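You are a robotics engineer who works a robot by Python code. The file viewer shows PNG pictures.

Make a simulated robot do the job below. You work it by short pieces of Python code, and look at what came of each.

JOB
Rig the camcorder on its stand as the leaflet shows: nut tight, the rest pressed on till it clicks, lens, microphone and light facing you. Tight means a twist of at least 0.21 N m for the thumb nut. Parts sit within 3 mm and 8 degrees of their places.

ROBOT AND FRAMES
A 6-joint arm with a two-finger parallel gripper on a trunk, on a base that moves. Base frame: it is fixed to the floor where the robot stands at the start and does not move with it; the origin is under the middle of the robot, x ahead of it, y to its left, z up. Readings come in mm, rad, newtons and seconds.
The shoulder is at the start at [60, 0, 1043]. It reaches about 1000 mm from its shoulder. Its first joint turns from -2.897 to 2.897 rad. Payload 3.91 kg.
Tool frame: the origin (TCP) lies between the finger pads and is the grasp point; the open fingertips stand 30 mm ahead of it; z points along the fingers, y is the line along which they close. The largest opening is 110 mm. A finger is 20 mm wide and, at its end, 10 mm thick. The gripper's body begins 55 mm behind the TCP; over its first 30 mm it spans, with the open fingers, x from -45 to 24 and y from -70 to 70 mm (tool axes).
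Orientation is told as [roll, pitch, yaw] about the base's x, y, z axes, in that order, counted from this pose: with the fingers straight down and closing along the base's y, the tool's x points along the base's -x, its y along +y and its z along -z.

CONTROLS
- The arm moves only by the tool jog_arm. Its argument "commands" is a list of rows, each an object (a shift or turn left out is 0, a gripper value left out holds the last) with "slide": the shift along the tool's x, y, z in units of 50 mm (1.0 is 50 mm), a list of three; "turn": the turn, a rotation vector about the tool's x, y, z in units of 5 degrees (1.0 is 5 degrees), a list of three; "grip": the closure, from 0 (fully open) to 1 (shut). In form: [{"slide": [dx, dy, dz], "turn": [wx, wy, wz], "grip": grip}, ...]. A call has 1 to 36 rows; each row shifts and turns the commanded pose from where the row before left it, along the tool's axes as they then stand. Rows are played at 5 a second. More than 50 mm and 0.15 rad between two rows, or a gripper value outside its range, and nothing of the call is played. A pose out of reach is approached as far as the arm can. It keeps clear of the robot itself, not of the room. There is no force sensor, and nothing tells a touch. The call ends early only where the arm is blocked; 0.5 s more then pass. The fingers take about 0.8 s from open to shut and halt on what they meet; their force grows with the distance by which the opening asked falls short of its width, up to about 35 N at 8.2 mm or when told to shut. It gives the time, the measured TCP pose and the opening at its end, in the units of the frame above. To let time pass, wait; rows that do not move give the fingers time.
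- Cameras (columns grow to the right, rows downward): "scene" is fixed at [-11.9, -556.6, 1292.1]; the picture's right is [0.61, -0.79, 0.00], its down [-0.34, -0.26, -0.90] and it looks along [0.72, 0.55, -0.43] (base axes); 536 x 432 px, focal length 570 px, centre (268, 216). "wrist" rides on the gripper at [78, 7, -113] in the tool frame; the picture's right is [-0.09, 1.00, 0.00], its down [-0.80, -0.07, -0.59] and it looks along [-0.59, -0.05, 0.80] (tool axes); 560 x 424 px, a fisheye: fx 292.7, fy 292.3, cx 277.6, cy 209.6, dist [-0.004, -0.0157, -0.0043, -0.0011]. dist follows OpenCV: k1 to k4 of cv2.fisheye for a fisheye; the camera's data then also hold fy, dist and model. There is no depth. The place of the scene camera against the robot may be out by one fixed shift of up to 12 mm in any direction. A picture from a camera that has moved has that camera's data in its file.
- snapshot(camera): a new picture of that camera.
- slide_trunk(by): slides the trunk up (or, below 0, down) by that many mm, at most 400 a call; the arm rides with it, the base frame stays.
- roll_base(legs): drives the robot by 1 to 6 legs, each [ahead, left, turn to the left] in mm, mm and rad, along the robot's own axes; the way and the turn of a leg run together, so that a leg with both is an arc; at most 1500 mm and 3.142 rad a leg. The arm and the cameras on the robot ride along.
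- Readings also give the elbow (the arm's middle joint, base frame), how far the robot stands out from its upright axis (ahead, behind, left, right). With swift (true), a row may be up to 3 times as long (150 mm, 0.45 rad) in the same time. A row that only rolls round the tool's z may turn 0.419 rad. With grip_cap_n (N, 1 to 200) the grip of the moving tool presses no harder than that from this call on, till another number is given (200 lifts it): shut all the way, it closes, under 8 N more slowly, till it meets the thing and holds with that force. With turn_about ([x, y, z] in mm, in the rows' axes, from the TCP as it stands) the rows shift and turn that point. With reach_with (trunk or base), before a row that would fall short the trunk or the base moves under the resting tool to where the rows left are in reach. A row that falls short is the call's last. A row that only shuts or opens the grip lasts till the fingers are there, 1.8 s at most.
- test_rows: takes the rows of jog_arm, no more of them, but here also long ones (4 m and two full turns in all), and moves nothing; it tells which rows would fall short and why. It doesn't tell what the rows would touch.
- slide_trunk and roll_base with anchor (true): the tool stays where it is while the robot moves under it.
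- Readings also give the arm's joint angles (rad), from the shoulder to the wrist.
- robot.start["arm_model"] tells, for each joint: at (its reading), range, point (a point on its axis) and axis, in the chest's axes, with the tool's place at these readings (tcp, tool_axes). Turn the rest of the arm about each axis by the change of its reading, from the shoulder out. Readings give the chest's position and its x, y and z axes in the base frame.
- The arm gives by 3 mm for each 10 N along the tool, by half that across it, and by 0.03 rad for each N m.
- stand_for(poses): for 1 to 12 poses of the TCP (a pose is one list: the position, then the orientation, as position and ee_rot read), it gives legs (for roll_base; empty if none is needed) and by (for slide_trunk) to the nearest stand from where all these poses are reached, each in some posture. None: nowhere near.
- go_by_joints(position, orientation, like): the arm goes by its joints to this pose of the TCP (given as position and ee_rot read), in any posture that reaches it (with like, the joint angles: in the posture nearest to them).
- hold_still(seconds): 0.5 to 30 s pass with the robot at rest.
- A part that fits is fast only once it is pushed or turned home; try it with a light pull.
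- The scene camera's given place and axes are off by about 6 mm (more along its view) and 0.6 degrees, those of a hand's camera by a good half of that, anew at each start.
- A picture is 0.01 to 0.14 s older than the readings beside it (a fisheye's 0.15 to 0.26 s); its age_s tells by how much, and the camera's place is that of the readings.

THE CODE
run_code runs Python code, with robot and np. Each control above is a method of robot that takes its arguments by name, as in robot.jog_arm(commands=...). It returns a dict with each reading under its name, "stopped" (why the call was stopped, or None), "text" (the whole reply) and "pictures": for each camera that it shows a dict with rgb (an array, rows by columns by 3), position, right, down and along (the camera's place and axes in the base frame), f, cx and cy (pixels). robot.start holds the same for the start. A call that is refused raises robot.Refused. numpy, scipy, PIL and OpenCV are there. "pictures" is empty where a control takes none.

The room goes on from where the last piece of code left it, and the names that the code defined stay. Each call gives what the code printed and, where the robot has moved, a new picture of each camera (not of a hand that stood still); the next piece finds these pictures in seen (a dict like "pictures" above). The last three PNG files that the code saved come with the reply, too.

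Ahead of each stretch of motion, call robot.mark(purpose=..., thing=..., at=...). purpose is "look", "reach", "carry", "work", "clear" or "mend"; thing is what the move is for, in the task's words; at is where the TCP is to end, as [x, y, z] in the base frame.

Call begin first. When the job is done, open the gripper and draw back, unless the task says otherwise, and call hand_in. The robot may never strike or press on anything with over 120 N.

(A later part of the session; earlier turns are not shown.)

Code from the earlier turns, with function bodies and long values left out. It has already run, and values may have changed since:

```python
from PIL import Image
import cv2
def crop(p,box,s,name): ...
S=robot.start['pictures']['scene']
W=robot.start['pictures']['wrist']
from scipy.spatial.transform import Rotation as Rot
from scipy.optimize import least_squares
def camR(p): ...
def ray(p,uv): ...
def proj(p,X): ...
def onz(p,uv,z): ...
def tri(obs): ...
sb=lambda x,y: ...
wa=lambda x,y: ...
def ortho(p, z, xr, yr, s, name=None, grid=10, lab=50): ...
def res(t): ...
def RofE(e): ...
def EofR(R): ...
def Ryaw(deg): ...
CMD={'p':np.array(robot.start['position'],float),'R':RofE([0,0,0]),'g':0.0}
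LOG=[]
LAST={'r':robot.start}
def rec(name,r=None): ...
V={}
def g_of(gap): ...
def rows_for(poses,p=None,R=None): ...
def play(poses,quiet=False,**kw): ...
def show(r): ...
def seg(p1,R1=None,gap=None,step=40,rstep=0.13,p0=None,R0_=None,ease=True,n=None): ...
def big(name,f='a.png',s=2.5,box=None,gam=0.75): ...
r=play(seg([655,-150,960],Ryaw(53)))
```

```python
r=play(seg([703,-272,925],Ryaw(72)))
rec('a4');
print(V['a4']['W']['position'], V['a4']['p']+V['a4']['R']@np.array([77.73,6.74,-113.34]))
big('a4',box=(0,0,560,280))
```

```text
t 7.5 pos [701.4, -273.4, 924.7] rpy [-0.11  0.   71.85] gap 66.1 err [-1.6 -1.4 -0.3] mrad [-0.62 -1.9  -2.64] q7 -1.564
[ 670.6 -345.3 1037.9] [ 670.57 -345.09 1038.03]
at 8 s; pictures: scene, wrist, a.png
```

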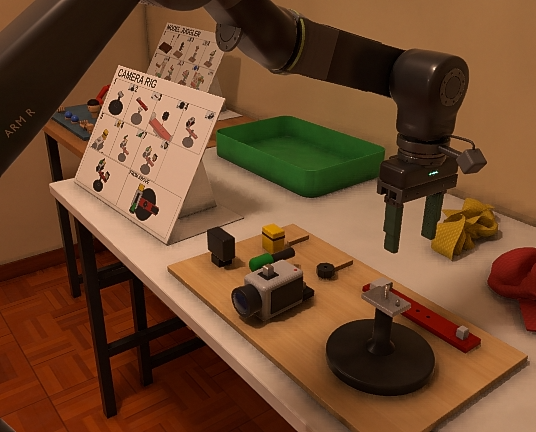

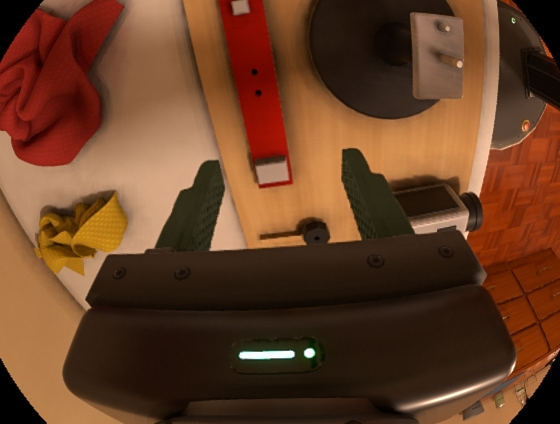

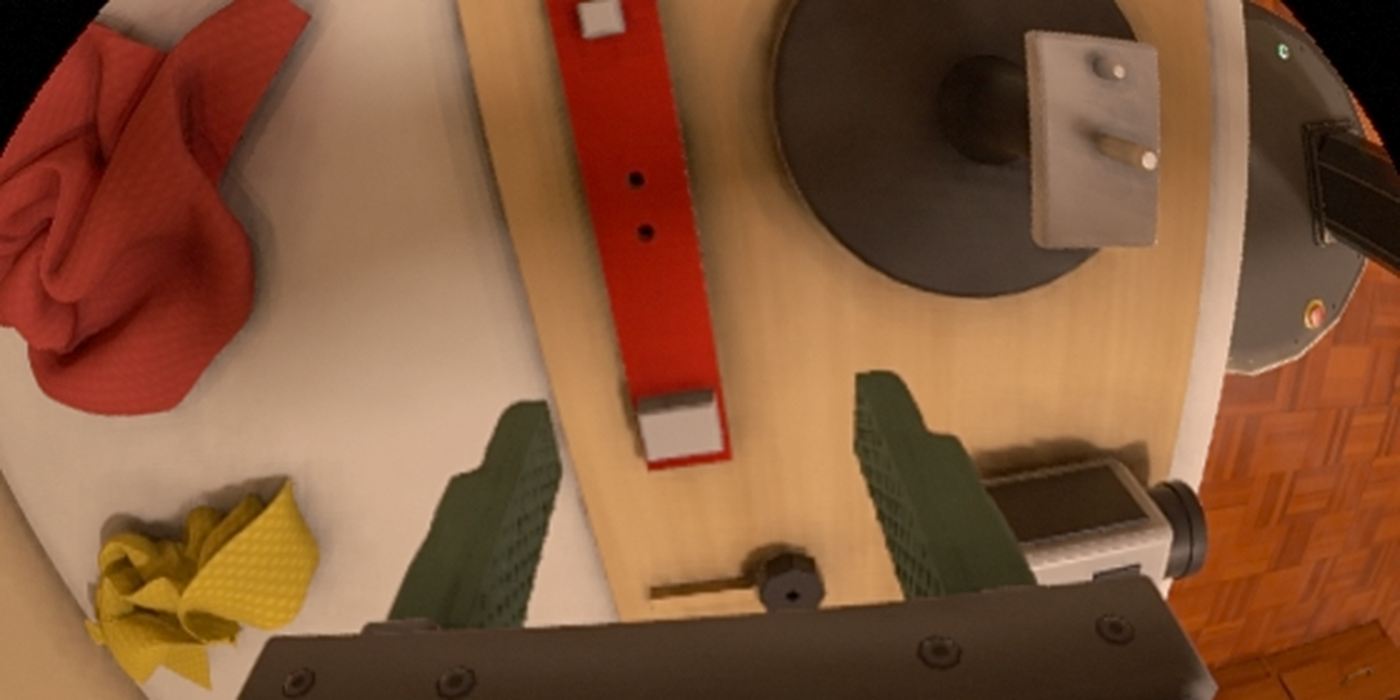

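```python
def zoom(p,c,h,s,gam=0.7,marks=None,label=None,lines=None):
    # crop about pixel c, half size h, scale s; ticks in true pixel coordinates
    hx,hy=(h,h) if np.isscalar(h) else h
    x0=int(round(c[0]))-hx; y0=int(round(c[1]))-hy
    M=np.array([[s,0,-(x0)*s],[0,s,-(y0)*s]],float)
    im=cv2.warpAffine(p['rgb'],M,(2*hx*s,2*hy*s),flags=cv2.INTER_CUBIC)
    im=np.ascontiguousarray((255*(im/255.)**gam).astype(np.uint8))
    st=5 if s>=8 else 10 if s>=4 else 20
    for x in range(x0,x0+2*hx):
        if x%st==0:
            cv2.line(im,((x-x0)*s,0),((x-x0)*s,6),(0,255,255),1)
            if x%(2*st)==0: cv2.putText(im,str(x),((x-x0)*s-12,18),0,0.4,(0,255,255),1)
    for y in range(y0,y0+2*hy):
        if y%st==0:
            cv2.line(im,(0,(y-y0)*s),(6,(y-y0)*s),(0,255,255),1)
            if y%(2*st)==0: cv2.putText(im,str(y),(8,(y-y0)*s+4),0,0.4,(0,255,255),1)
    for m in (marks if marks is not None else []):
        cv2.circle(im,(int(round((m[0]-x0)*s)),int(round((m[1]-y0)*s))),2,(0,255,0),-1)
    for l in (lines or []):
        q=np.round((np.asarray(l)-[x0,y0])*s*16).astype(np.int32)
        cv2.polylines(im,[q],False,(0,255,0),1,cv2.LINE_AA,4)
    if label: cv2.putText(im,f'{label} o=({x0},{y0}) s={s}',(30,im.shape[0]-6),0,0.45,(255,255,255),1)
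    return im
def sheet(ims,cols,f):
    h=max(i.shape[0] for i in ims)+4;w=max(i.shape[1] for i in ims)+4
    rows=-(-len(ims)//cols);o=np.zeros((rows*h,cols*w,3),np.uint8)
    for k,i in enumerate(ims): o[k//cols*h:k//cols*h+i.shape[0],k%cols*w:k%cols*w+i.shape[1]]=i
    Image.fromarray(o).save(f)
def avg(name,n=6):
    for c,k in (('wrist','W'),('scene','S')):
        a=np.mean([robot.snapshot(camera=c)['pictures'][c]['rgb'].astype(float) for _ in range(n)],0)
        V[name][k]['rgb']=np.round(a).astype(np.uint8)
avg('a4')
S0=dict(S); S0['rgb']=V['a4']['S']['rgb']
sheet([zoom(V['a4']['W'],(440,55),(40,50),10,label='a4'),zoom(S0,(387,297),(30,25),14,label='S')],2,'a.png')
sheet([zoom(V['a4']['W'],(255,95),(45,100),6,label='a4'),zoom(V['a3']['W'],(150,65),(65,70),6,label='a3')],2,'b.png')
sheet([zoom(V['a4']['W'],(200,185),(35,35),10,label='a4'),zoom(V['a4']['W'],(365,175),(35,35),10,label='a4'),zoom(V['start']['W'],(170,190),(35,35),10,label='st'),zoom(V['start']['W'],(400,175),(35,35),10,label='st')],2,'c.png')
```

```text
at 8 s; pictures: a.png, b.png, c.png
```

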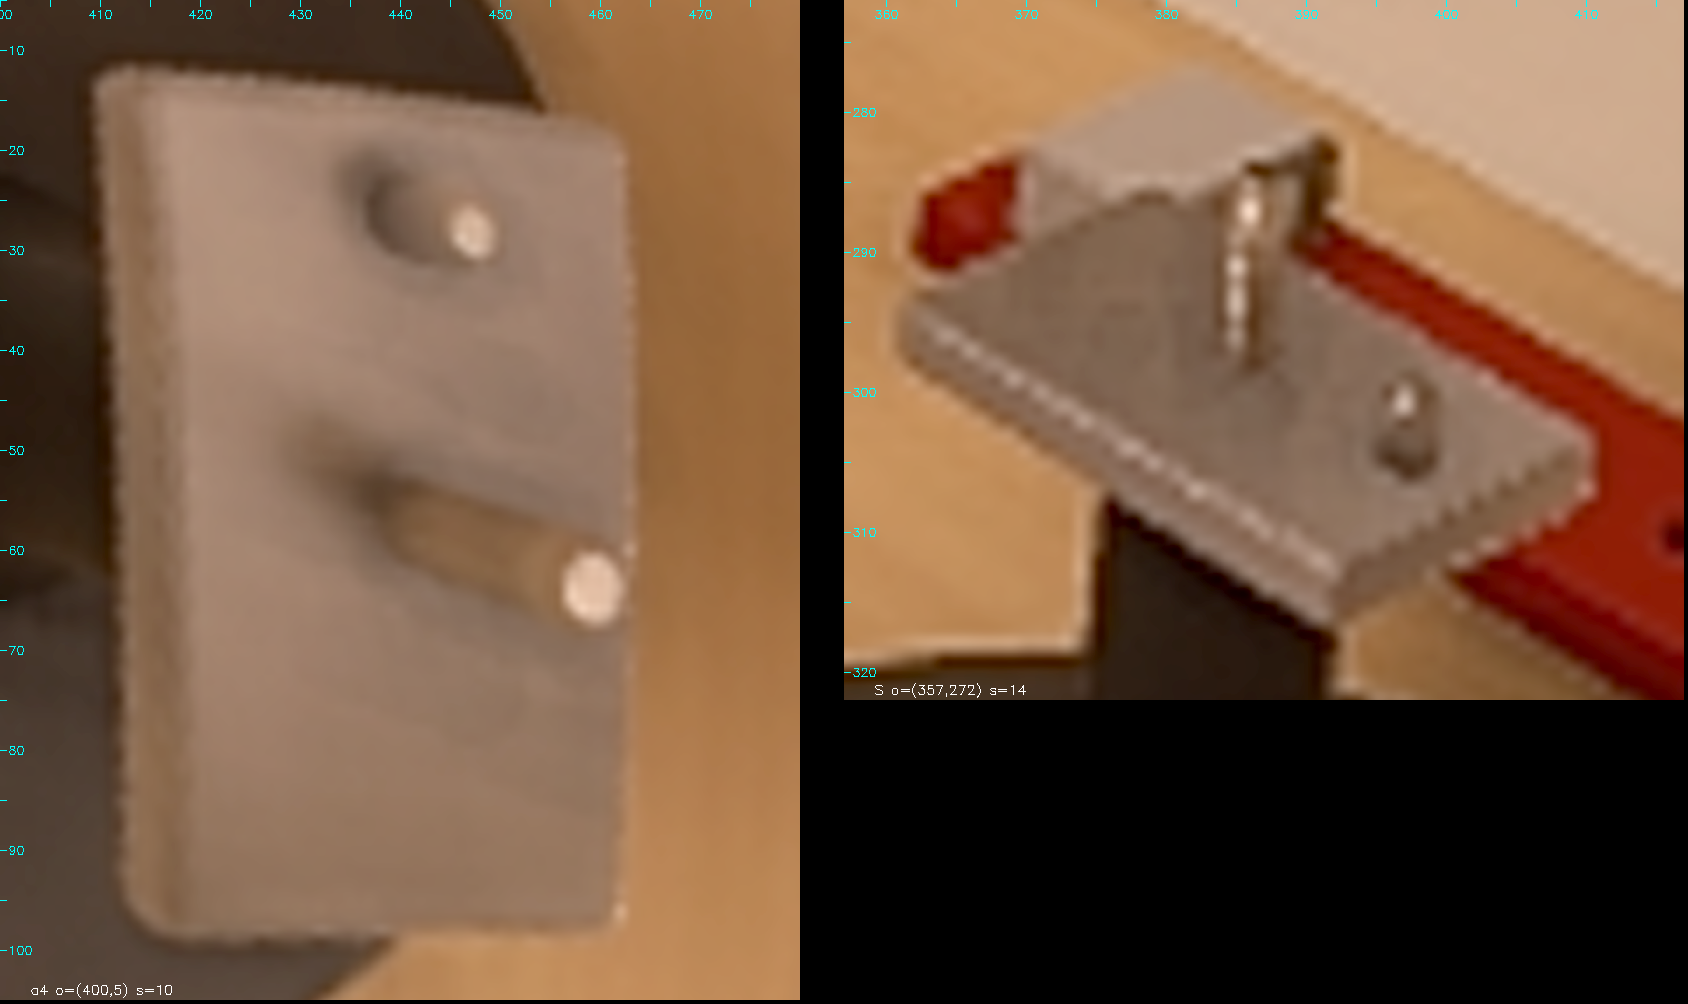

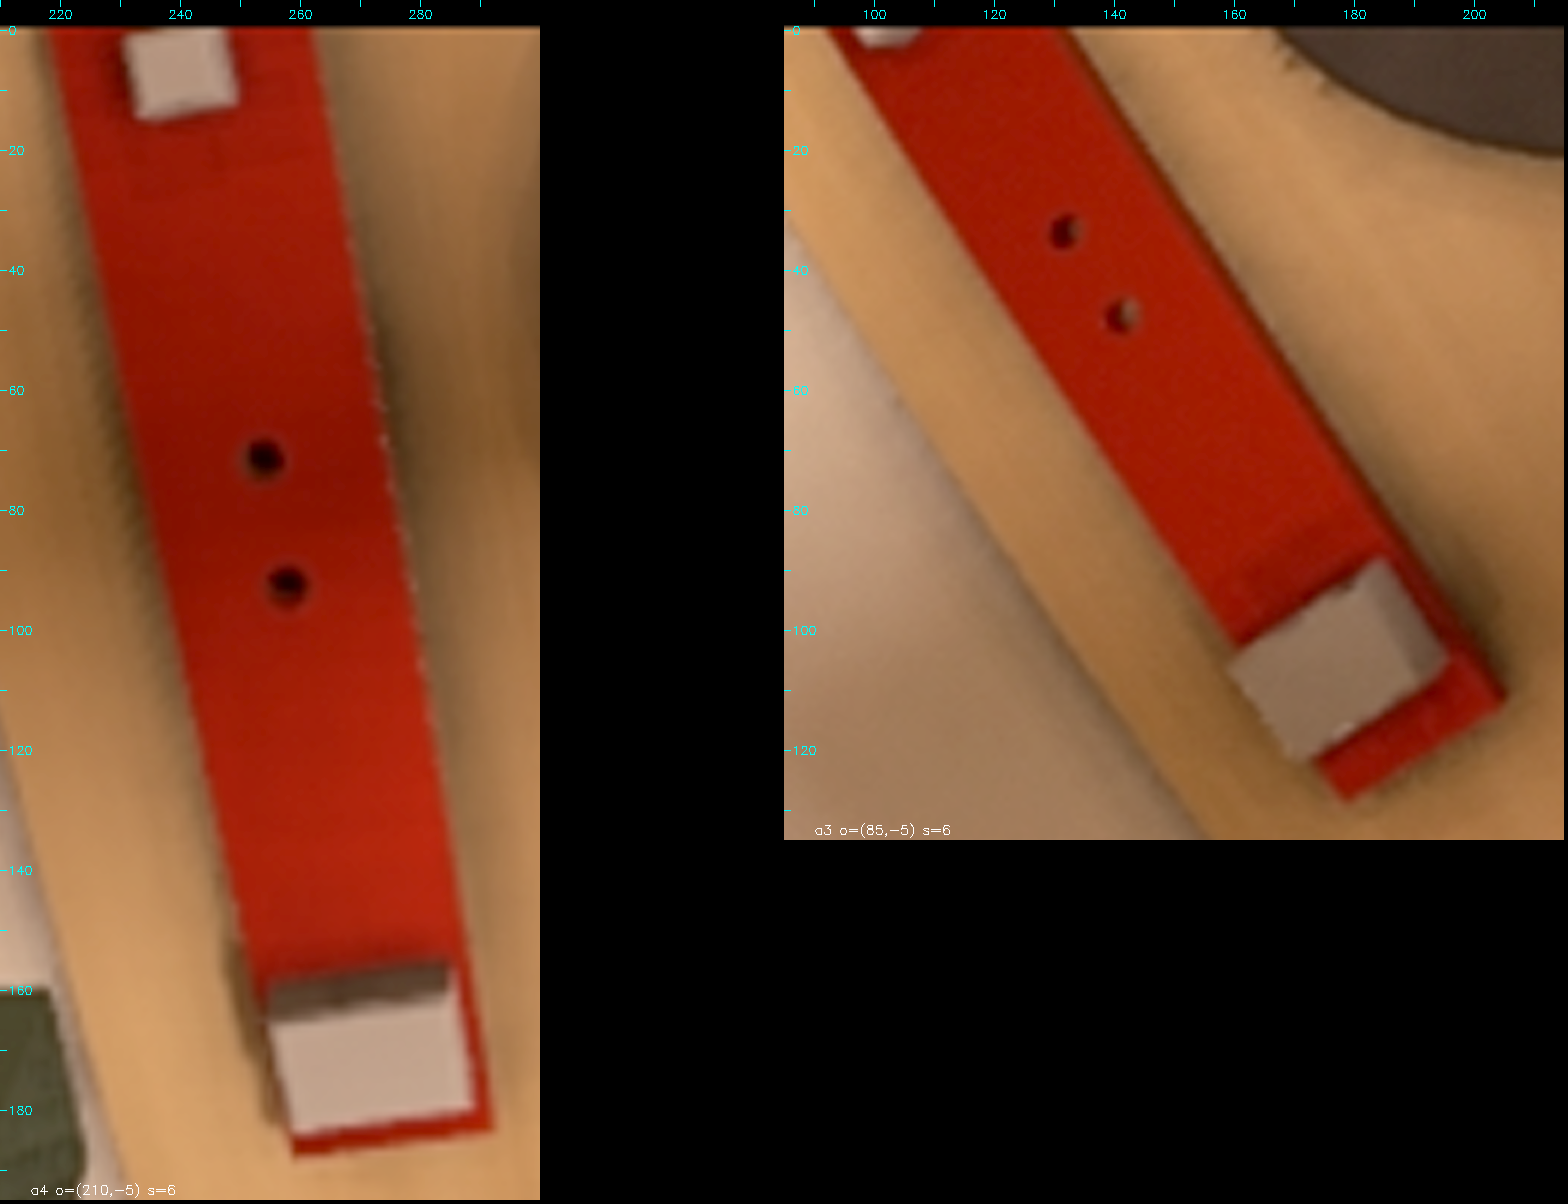

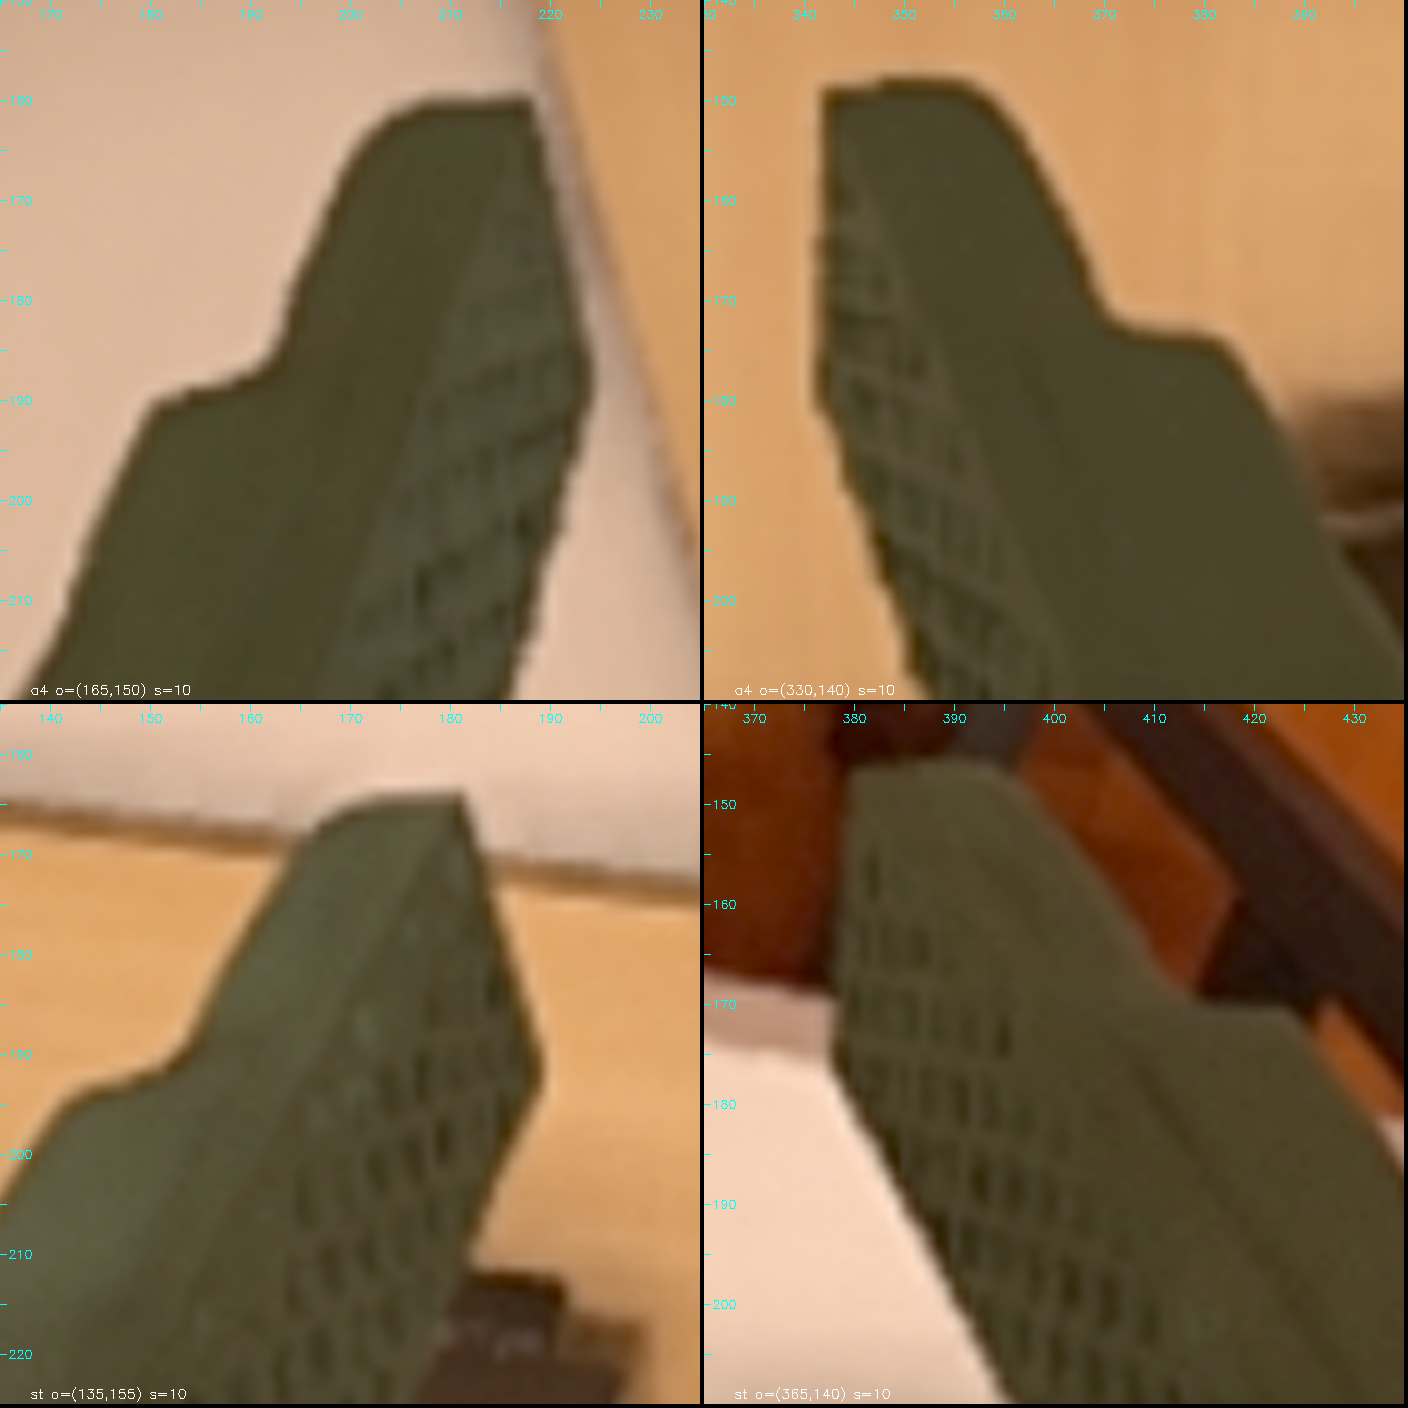

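```python
HE0=(np.array([77.9,6.9,-113.2]),RofE(robot.start['ee_rot']).T@camR(W))
for n in V: 
    print(n,V[n]['cR'].T@(V[n]['W']['position']-V[n]['cp']),V[n]['R'].T@(V[n]['W']['position']-V[n]['p']),1000*Rot.from_matrix(V[n]['cR'].T@camR(V[n]['W'])@HE0[1].T).as_rotvec(),1000*Rot.from_matrix(V[n]['R'].T@camR(V[n]['W'])@HE0[1].T).as_rotvec())
def mkcam(base,pos,R,rgb=None):
    c=dict(base);c['position']=np.array(pos);c['right'],c['down'],c['along']=R[:,0],R[:,1],R[:,2]
    if rgb is not None:c['rgb']=rgb
    return c
TC=mkcam(W,*HE0)
FING=[([10,-33.05,30],(218.2,159.4)),([-10,-33.05,30],(224.5,189)),([10,33.05,30],(341.7,148.6)),([-10,33.05,30],(340.7,179)),
([10,-54.9,30],(181.5,163.6)),([-10,-54.9,30],(189.5,192.3)),([10,54.9,30],(379.3,146.6)),([-10,54.9,30],(377.6,176.5))]
for X,uv in FING: print(X,proj(TC,X)-uv)
def look(X,names,h=12,s=12,f='a.png',cams=None):
    ims=[]
    for lab,x in X.items():
        for n in names:
            c=cams[n] if cams else (S0 if n=='S' else V[n]['W'])
            uv=proj(c,x); ims.append(zoom(c,uv,h,s,marks=[uv],label=lab[:4]+' '+n))
    sheet(ims,len(names),f)
names=['S','start','a1','a2','a3','a4']
look({'red':[621,-121,837],'h1':[714,-289,781],'h2':[709,-308,781],'nut':[715,-118,793]},names)
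look({'stud':[586,-290,893],'pin':[581,-310,879],'bNL':[572,122,777],'barNL':[721,-190,781]},names,f='b.png')
```

```text
start [  77.5    6.7 -113.5] [  77.73    6.74 -113.34] [-1.  2.  1.] [0. 0. 0.]
a1 [  80.94    7.54 -113.9 ] [  79.      6.71 -113.3 ] [-0.95  6.77  5.9 ] [0.06 1.77 2.27]
a2 [  79.87    6.46 -114.9 ] [  77.57    8.39 -113.58] [-2.02  3.57  2.31] [-0.02  3.57  3.07]
a3 [  81.57    6.39 -113.5 ] [  79.9     7.12 -113.07] [-5.35  1.38 -0.4 ] [-3.35  2.37  0.58]
a4 [  79.72    8.16 -112.9 ] [  77.92    6.64 -113.21] [-1.73 -0.99  1.76] [-3.73 -0.99 -0.88]
[10, -33.05, 30] [-1.47 -0.94]
[-10, -33.05, 30] [-1.25 -0.26]
[10, 33.05, 30] [-4.49  0.63]
[-10, 33.05, 30] [-4.11  1.63]
[10, -54.9, 30] [-1.27 -1.04]
[-10, -54.9, 30] [-0.96 -0.56]
[10, 54.9, 30] [-3.73  1.08]
[-10, 54.9, 30] [-4.82  2.09]
at 8 s; pictures: a.png, b.png
```

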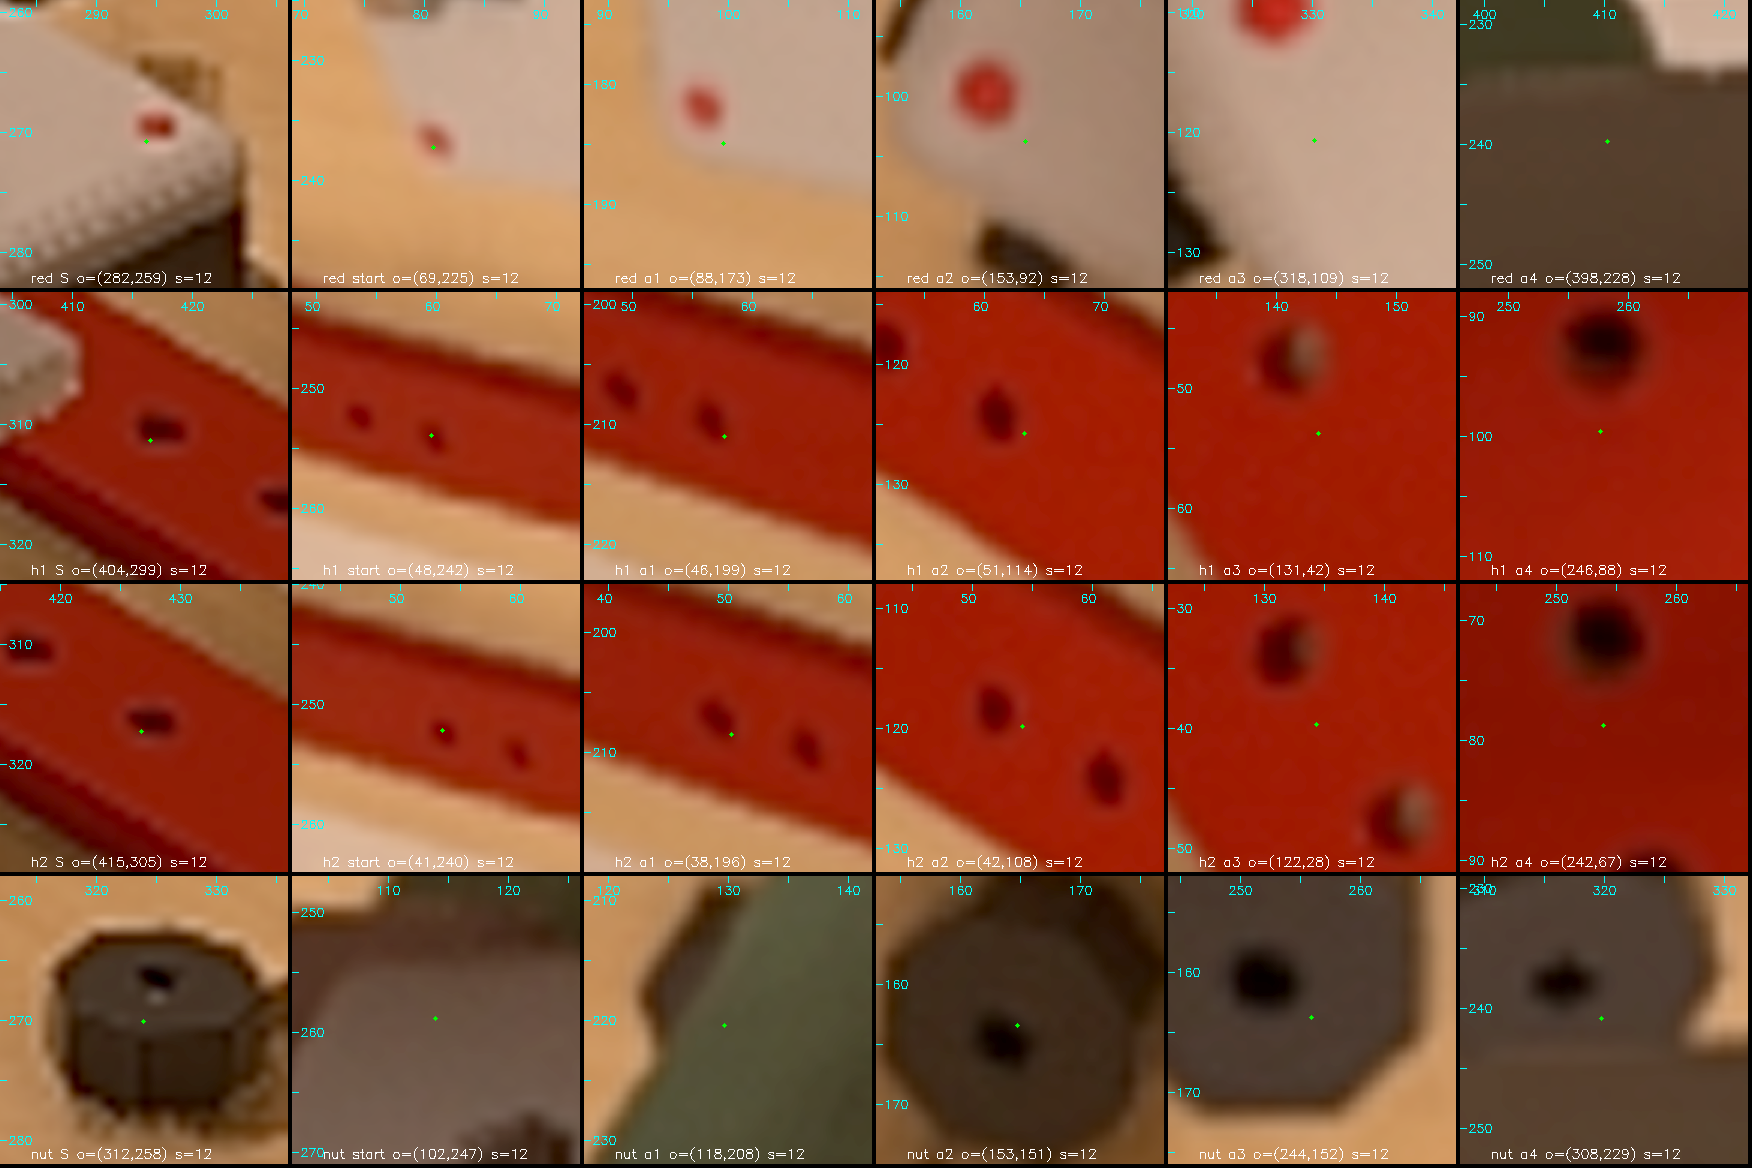

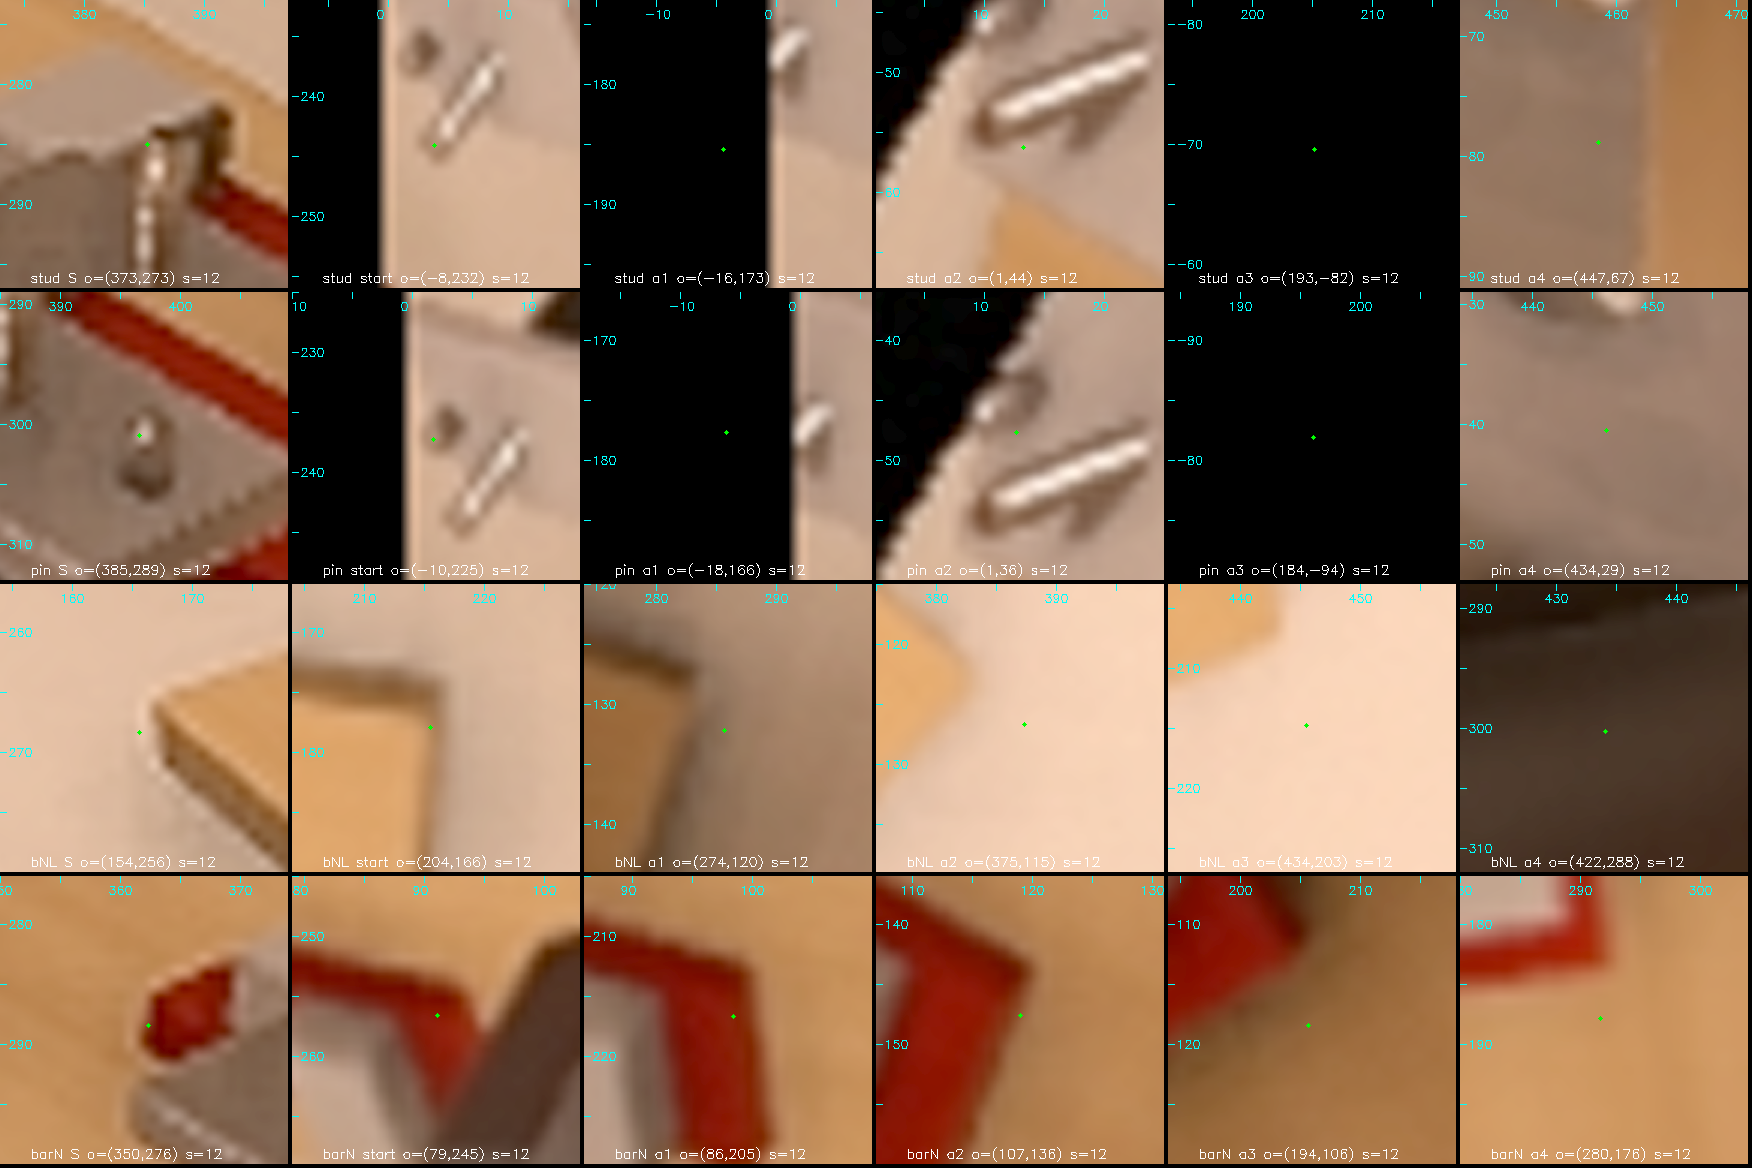

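```python
OBS={'red':{'S':(295.0,269.5),'start':(80.8,236.7),'a1':(97.9,181.9),'a2':(162.2,99.8),'a3':(326.8,109.7)},
'h1':{'S':(417.3,310.5),'start':(59.9,254.2),'a1':(56.5,209.7),'a2':(61.1,124.2),'a3':(141.3,47.7),'a4':(257.8,93.0)},
'h2':{'S':(427.5,316.4),'start':(53.6,252.4),'a1':(49.0,207.2),'a2':(51.9,118.4),'a3':(131.8,33.6),'a4':(253.7,71.9)},
'nut':{'S':(324.9,266.6),'a2':(163.6,164.8),'a3':(252.1,160.6),'a4':(316.6,238.0)},
'stud':{'a4':(459.3,64.0),'a2':(10.2,54.3),'start':(4.1,244.2),'S':(386.4,284.3)},
'pin':{'a4':(447.2,28.1),'S':(397.3,299.6)},
'bNL':{'S':(166.7,266.2),'start':(216.6,175.9),'a1':(283.2,128.5),'a2':(383.5,123.0),'a3':(443.7,207.2)}}
rv=lambda w:Rot.from_rotvec(w).as_matrix()
def lg(R): return Rot.from_matrix(R).as_rotvec()
def BA(OBS,views,sig=0.35,verbose=True,fing_sig=1.0):
    pn=list(OBS); nv=len(views)
    X0=[tri([(S0 if n=='S' else V[n]['W'],uv) for n,uv in OBS[k].items()])[0] for k in pn]
    def unpack(x):
        he=(HE0[0]+x[0:3],rv(x[3:6]/1000)@HE0[1])
        cams={'S':mkcam(S0,S['position']+x[6:9],rv(x[9:12]/1000)@camR(S))};tools={}
        for i,n in enumerate(views):
            d=x[20+6*i:26+6*i];p=V[n]['p']+d[:3];R=rv(d[3:]/1000)@V[n]['R'];tools[n]=(p,R)
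            cams[n]=mkcam(V[n]['W'],p+R@he[0],R@he[1])
        return he,cams,tools,x[20+6*nv:].reshape(-1,3)
    def res(x):
        he,cams,tools,X=unpack(x)
        r=[x[0:3]/3,x[3:6]/6,x[6:9]/8,x[9:12]/10,x[12:18]/3,x[18:20]/1.0]
        for i,n in enumerate(views):
            p,R=tools[n];e=V[n]
            r+=[(p-e['p'])/0.8,lg(R@e['R'].T)*1000/2]
            r+=[(p+R@HE0[0]-e['W']['position'])/0.8,lg(R@HE0[1]@camR(e['W']).T)*1000/2]
            r+=[(p-e['cp']-x[12:15])/0.8,(lg(R@e['cR'].T)*1000-x[15:18])/3]
        for k,Xk in zip(pn,X):
            for n,uv in OBS[k].items(): r.append((proj(cams[n],Xk)-uv)/sig)
        tc=mkcam(W,*he)
        for P,uv in FING: r.append((proj(tc,np.array(P)+[0,np.sign(P[1])*x[18],x[19]])-uv)/fing_sig)
        return np.concatenate(r)
    x0=np.r_[np.zeros(20+6*nv),np.ravel(X0)]
    s=least_squares(res,x0,loss='soft_l1',f_scale=2)
    he,cams,tools,X=unpack(s.x)
    sd=np.sqrt(np.diag(np.linalg.inv(s.jac.T@s.jac)))
    if verbose:
        print('cost',s.cost,len(s.fun)-len(s.x));print('he',s.x[:6],sd[:6],'\nS',s.x[6:12],'\ncmdoff',s.x[12:18],'fing',s.x[18:20])
        for i,n in enumerate(views): print(n,s.x[20+6*i:26+6*i],'vs cmd',tools[n][0]-V[n]['cp'],lg(tools[n][1]@V[n]['cR'].T)*1000)
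        for j,(k,Xk) in enumerate(zip(pn,X)):
            if not k.startswith('_'): print(k,Xk,sd[20+6*nv+3*j:][:3],{n:np.round(proj(cams[n],Xk)-uv,1).tolist() for n,uv in OBS[k].items()})
        print('fing',s.fun[-2*len(FING):]*fing_sig)
    return he,cams,tools,dict(zip(pn,X))
HE,CAM,TOOL,PT=BA(OBS,['start','a1','a2','a3','a4'])
```

```text
cost 25.956775962636726 119
he [ 0.26 -1.2   0.31 -1.44 -3.38  7.42] [0.92 0.45 1.6  2.48 2.85 1.7 ] 
S [  3.52  -6.64  -3.87 -10.44  -1.85  10.41] 
cmdoff [-1.48 -1.05  0.37  0.66  1.97 -1.24] fing [ 0.84 -0.09]
start [-0.31 -0.66  0.23 -0.64 -0.07 -0.22] vs cmd [-0.31 -0.66  0.23] [ 0.36  1.92 -1.22]
a1 [ 0.16 -0.28  0.31  0.16 -0.62 -0.59] vs cmd [-2.44  0.02  0.51] [ 0.47  4.47 -4.22]
a2 [-0.36  0.91 -0.43 -0.83  1.9  -1.08] vs cmd [-1.66 -1.59  0.87] [ 0.95  2.81 -0.32]
a3 [-0.71  0.14 -0.02  0.38  1.16 -0.9 ] vs cmd [-1.31 -1.36  0.48] [2.38 2.16 0.08]
a4 [-0.11 -0.19  0.05  0.49  2.39  0.64] vs cmd [-1.71 -1.59 -0.25] [-0.13  0.49 -1.99]
red [ 620.45 -127.63  832.79] [0.67 0.72 1.5 ] {'S': [0.0, -0.0], 'start': [0.3, -0.3], 'a1': [-0.1, 0.0], 'a2': [-0.2, 0.1], 'a3': [0.1, 0.0]}
h1 [ 713.13 -295.04  779.59] [0.69 0.92 1.79] {'S': [-0.2, -0.1], 'start': [0.0, -0.1], 'a1': [-0.0, -0.0], 'a2': [0.1, 0.0], 'a3': [-0.1, -0.1], 'a4': [-0.1, -0.1]}
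h2 [ 708.05 -314.33  779.81] [0.7  0.95 1.82] {'S': [-0.1, -0.0], 'start': [0.1, 0.1], 'a1': [-0.1, 0.0], 'a2': [0.0, 0.1], 'a3': [0.1, -0.0], 'a4': [0.0, -0.1]}
nut [ 720.34 -121.29  789.85] [0.66 0.78 1.68] {'S': [0.4, 0.0], 'a2': [0.1, -0.1], 'a3': [0.0, 0.2], 'a4': [0.1, -0.1]}
stud [ 584.13 -297.72  891.29] [0.81 0.88 1.59] {'a4': [-0.0, 0.1], 'a2': [0.1, -0.0], 'start': [-0.4, 0.1], 'S': [0.1, 0.1]}
pin [ 579.15 -317.06  878.48] [0.92 0.91 1.67] {'a4': [-0.0, -0.0], 'S': [-0.0, -0.0]}
bNL [573.79 118.24 768.48] [0.89 0.72 1.69] {'S': [-0.2, 0.1], 'start': [-0.3, 0.2], 'a1': [0.3, 0.1], 'a2': [0.0, -0.2], 'a3': [-0.2, -0.0]}
fing [-0.37 -0.77  0.07 -0.13 -0.24 -0.19  0.13  0.79 -0.24 -0.6   0.3  -0.18  0.33  0.07 -0.75  1.03]
at 8 s; pictures: none, as the robot has not moved
```

```python
YB=-14.7
OB=np.array([584.1,-297.7,0]); RB=Rot.from_euler('z',YB,degrees=True).as_matrix()
def B(u,v,z): return OB+RB@np.array([u,v,z],float)
def toB(X): return (np.asarray(X)-OB)@RB
def plan(c,z,ur,vr,s,grid=10,label='',gam=0.65):
    us=ur[1]-np.arange(int((ur[1]-ur[0])*s))/s; vs=vr[1]-np.arange(int((vr[1]-vr[0])*s))/s
    Vv,U=np.meshgrid(vs,us)
    uv=proj(c,np.stack([U,Vv,np.full_like(U,z)],-1)@RB.T+OB).astype(np.float32)
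    im=cv2.remap(c['rgb'],uv[...,0],uv[...,1],cv2.INTER_CUBIC)
    im=np.ascontiguousarray((255*(im/255.)**gam).astype(np.uint8))
    for u in np.arange(np.ceil(ur[0]/grid)*grid,ur[1],grid):
        r=int(round((ur[1]-u)*s))
        for v in np.arange(np.ceil(vr[0]/grid)*grid,vr[1],grid): cv2.circle(im,(int(round((vr[1]-v)*s)),r),1,(0,255,255),-1)
        if u%(2*grid)==0: cv2.putText(im,str(int(u)),(2,r+4),0,0.4,(0,255,255),1)
    for v in np.arange(np.ceil(vr[0]/grid)*grid,vr[1],grid):
        if v%(2*grid)==0: cv2.putText(im,str(int(v)),(int((vr[1]-v)*s)-10,12),0,0.4,(0,255,255),1)
    cv2.putText(im,f'{label} z={z} u1={ur[1]} v1={vr[1]} s={s}',(30,im.shape[0]-6),0,0.45,(255,255,255),1)
    return im
for k in PT: print(k,toB(PT[k]))
sheet([plan(CAM[n],779.7,(90,160),(-80,150),6,label=n) for n in ('a4','a3','S')],1,'a.png')
sheet([plan(CAM[n],832.5,(-70,90),(140,240),4,label=n) for n in ('a1','a2','a3')]+[plan(CAM[n],800,(20,180),(240,400),3,label=n) for n in ('a1','a2','a3')],3,'b.png')
sheet([zoom(S0,(260,265),(65,60),9,gam=0.55)],1,'c.png')
```

```text
red [ -8.   173.73 832.79]
h1 [124.13  35.31 779.59]
h2 [124.12  15.36 779.81]
nut [ 87.02 205.21 789.85]
stud [  0.04  -0.01 891.29]
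pin [  0.13 -19.99 878.48]
bNL [-115.52  399.71  768.48]
at 8 s; pictures: a.png, b.png, c.png
```

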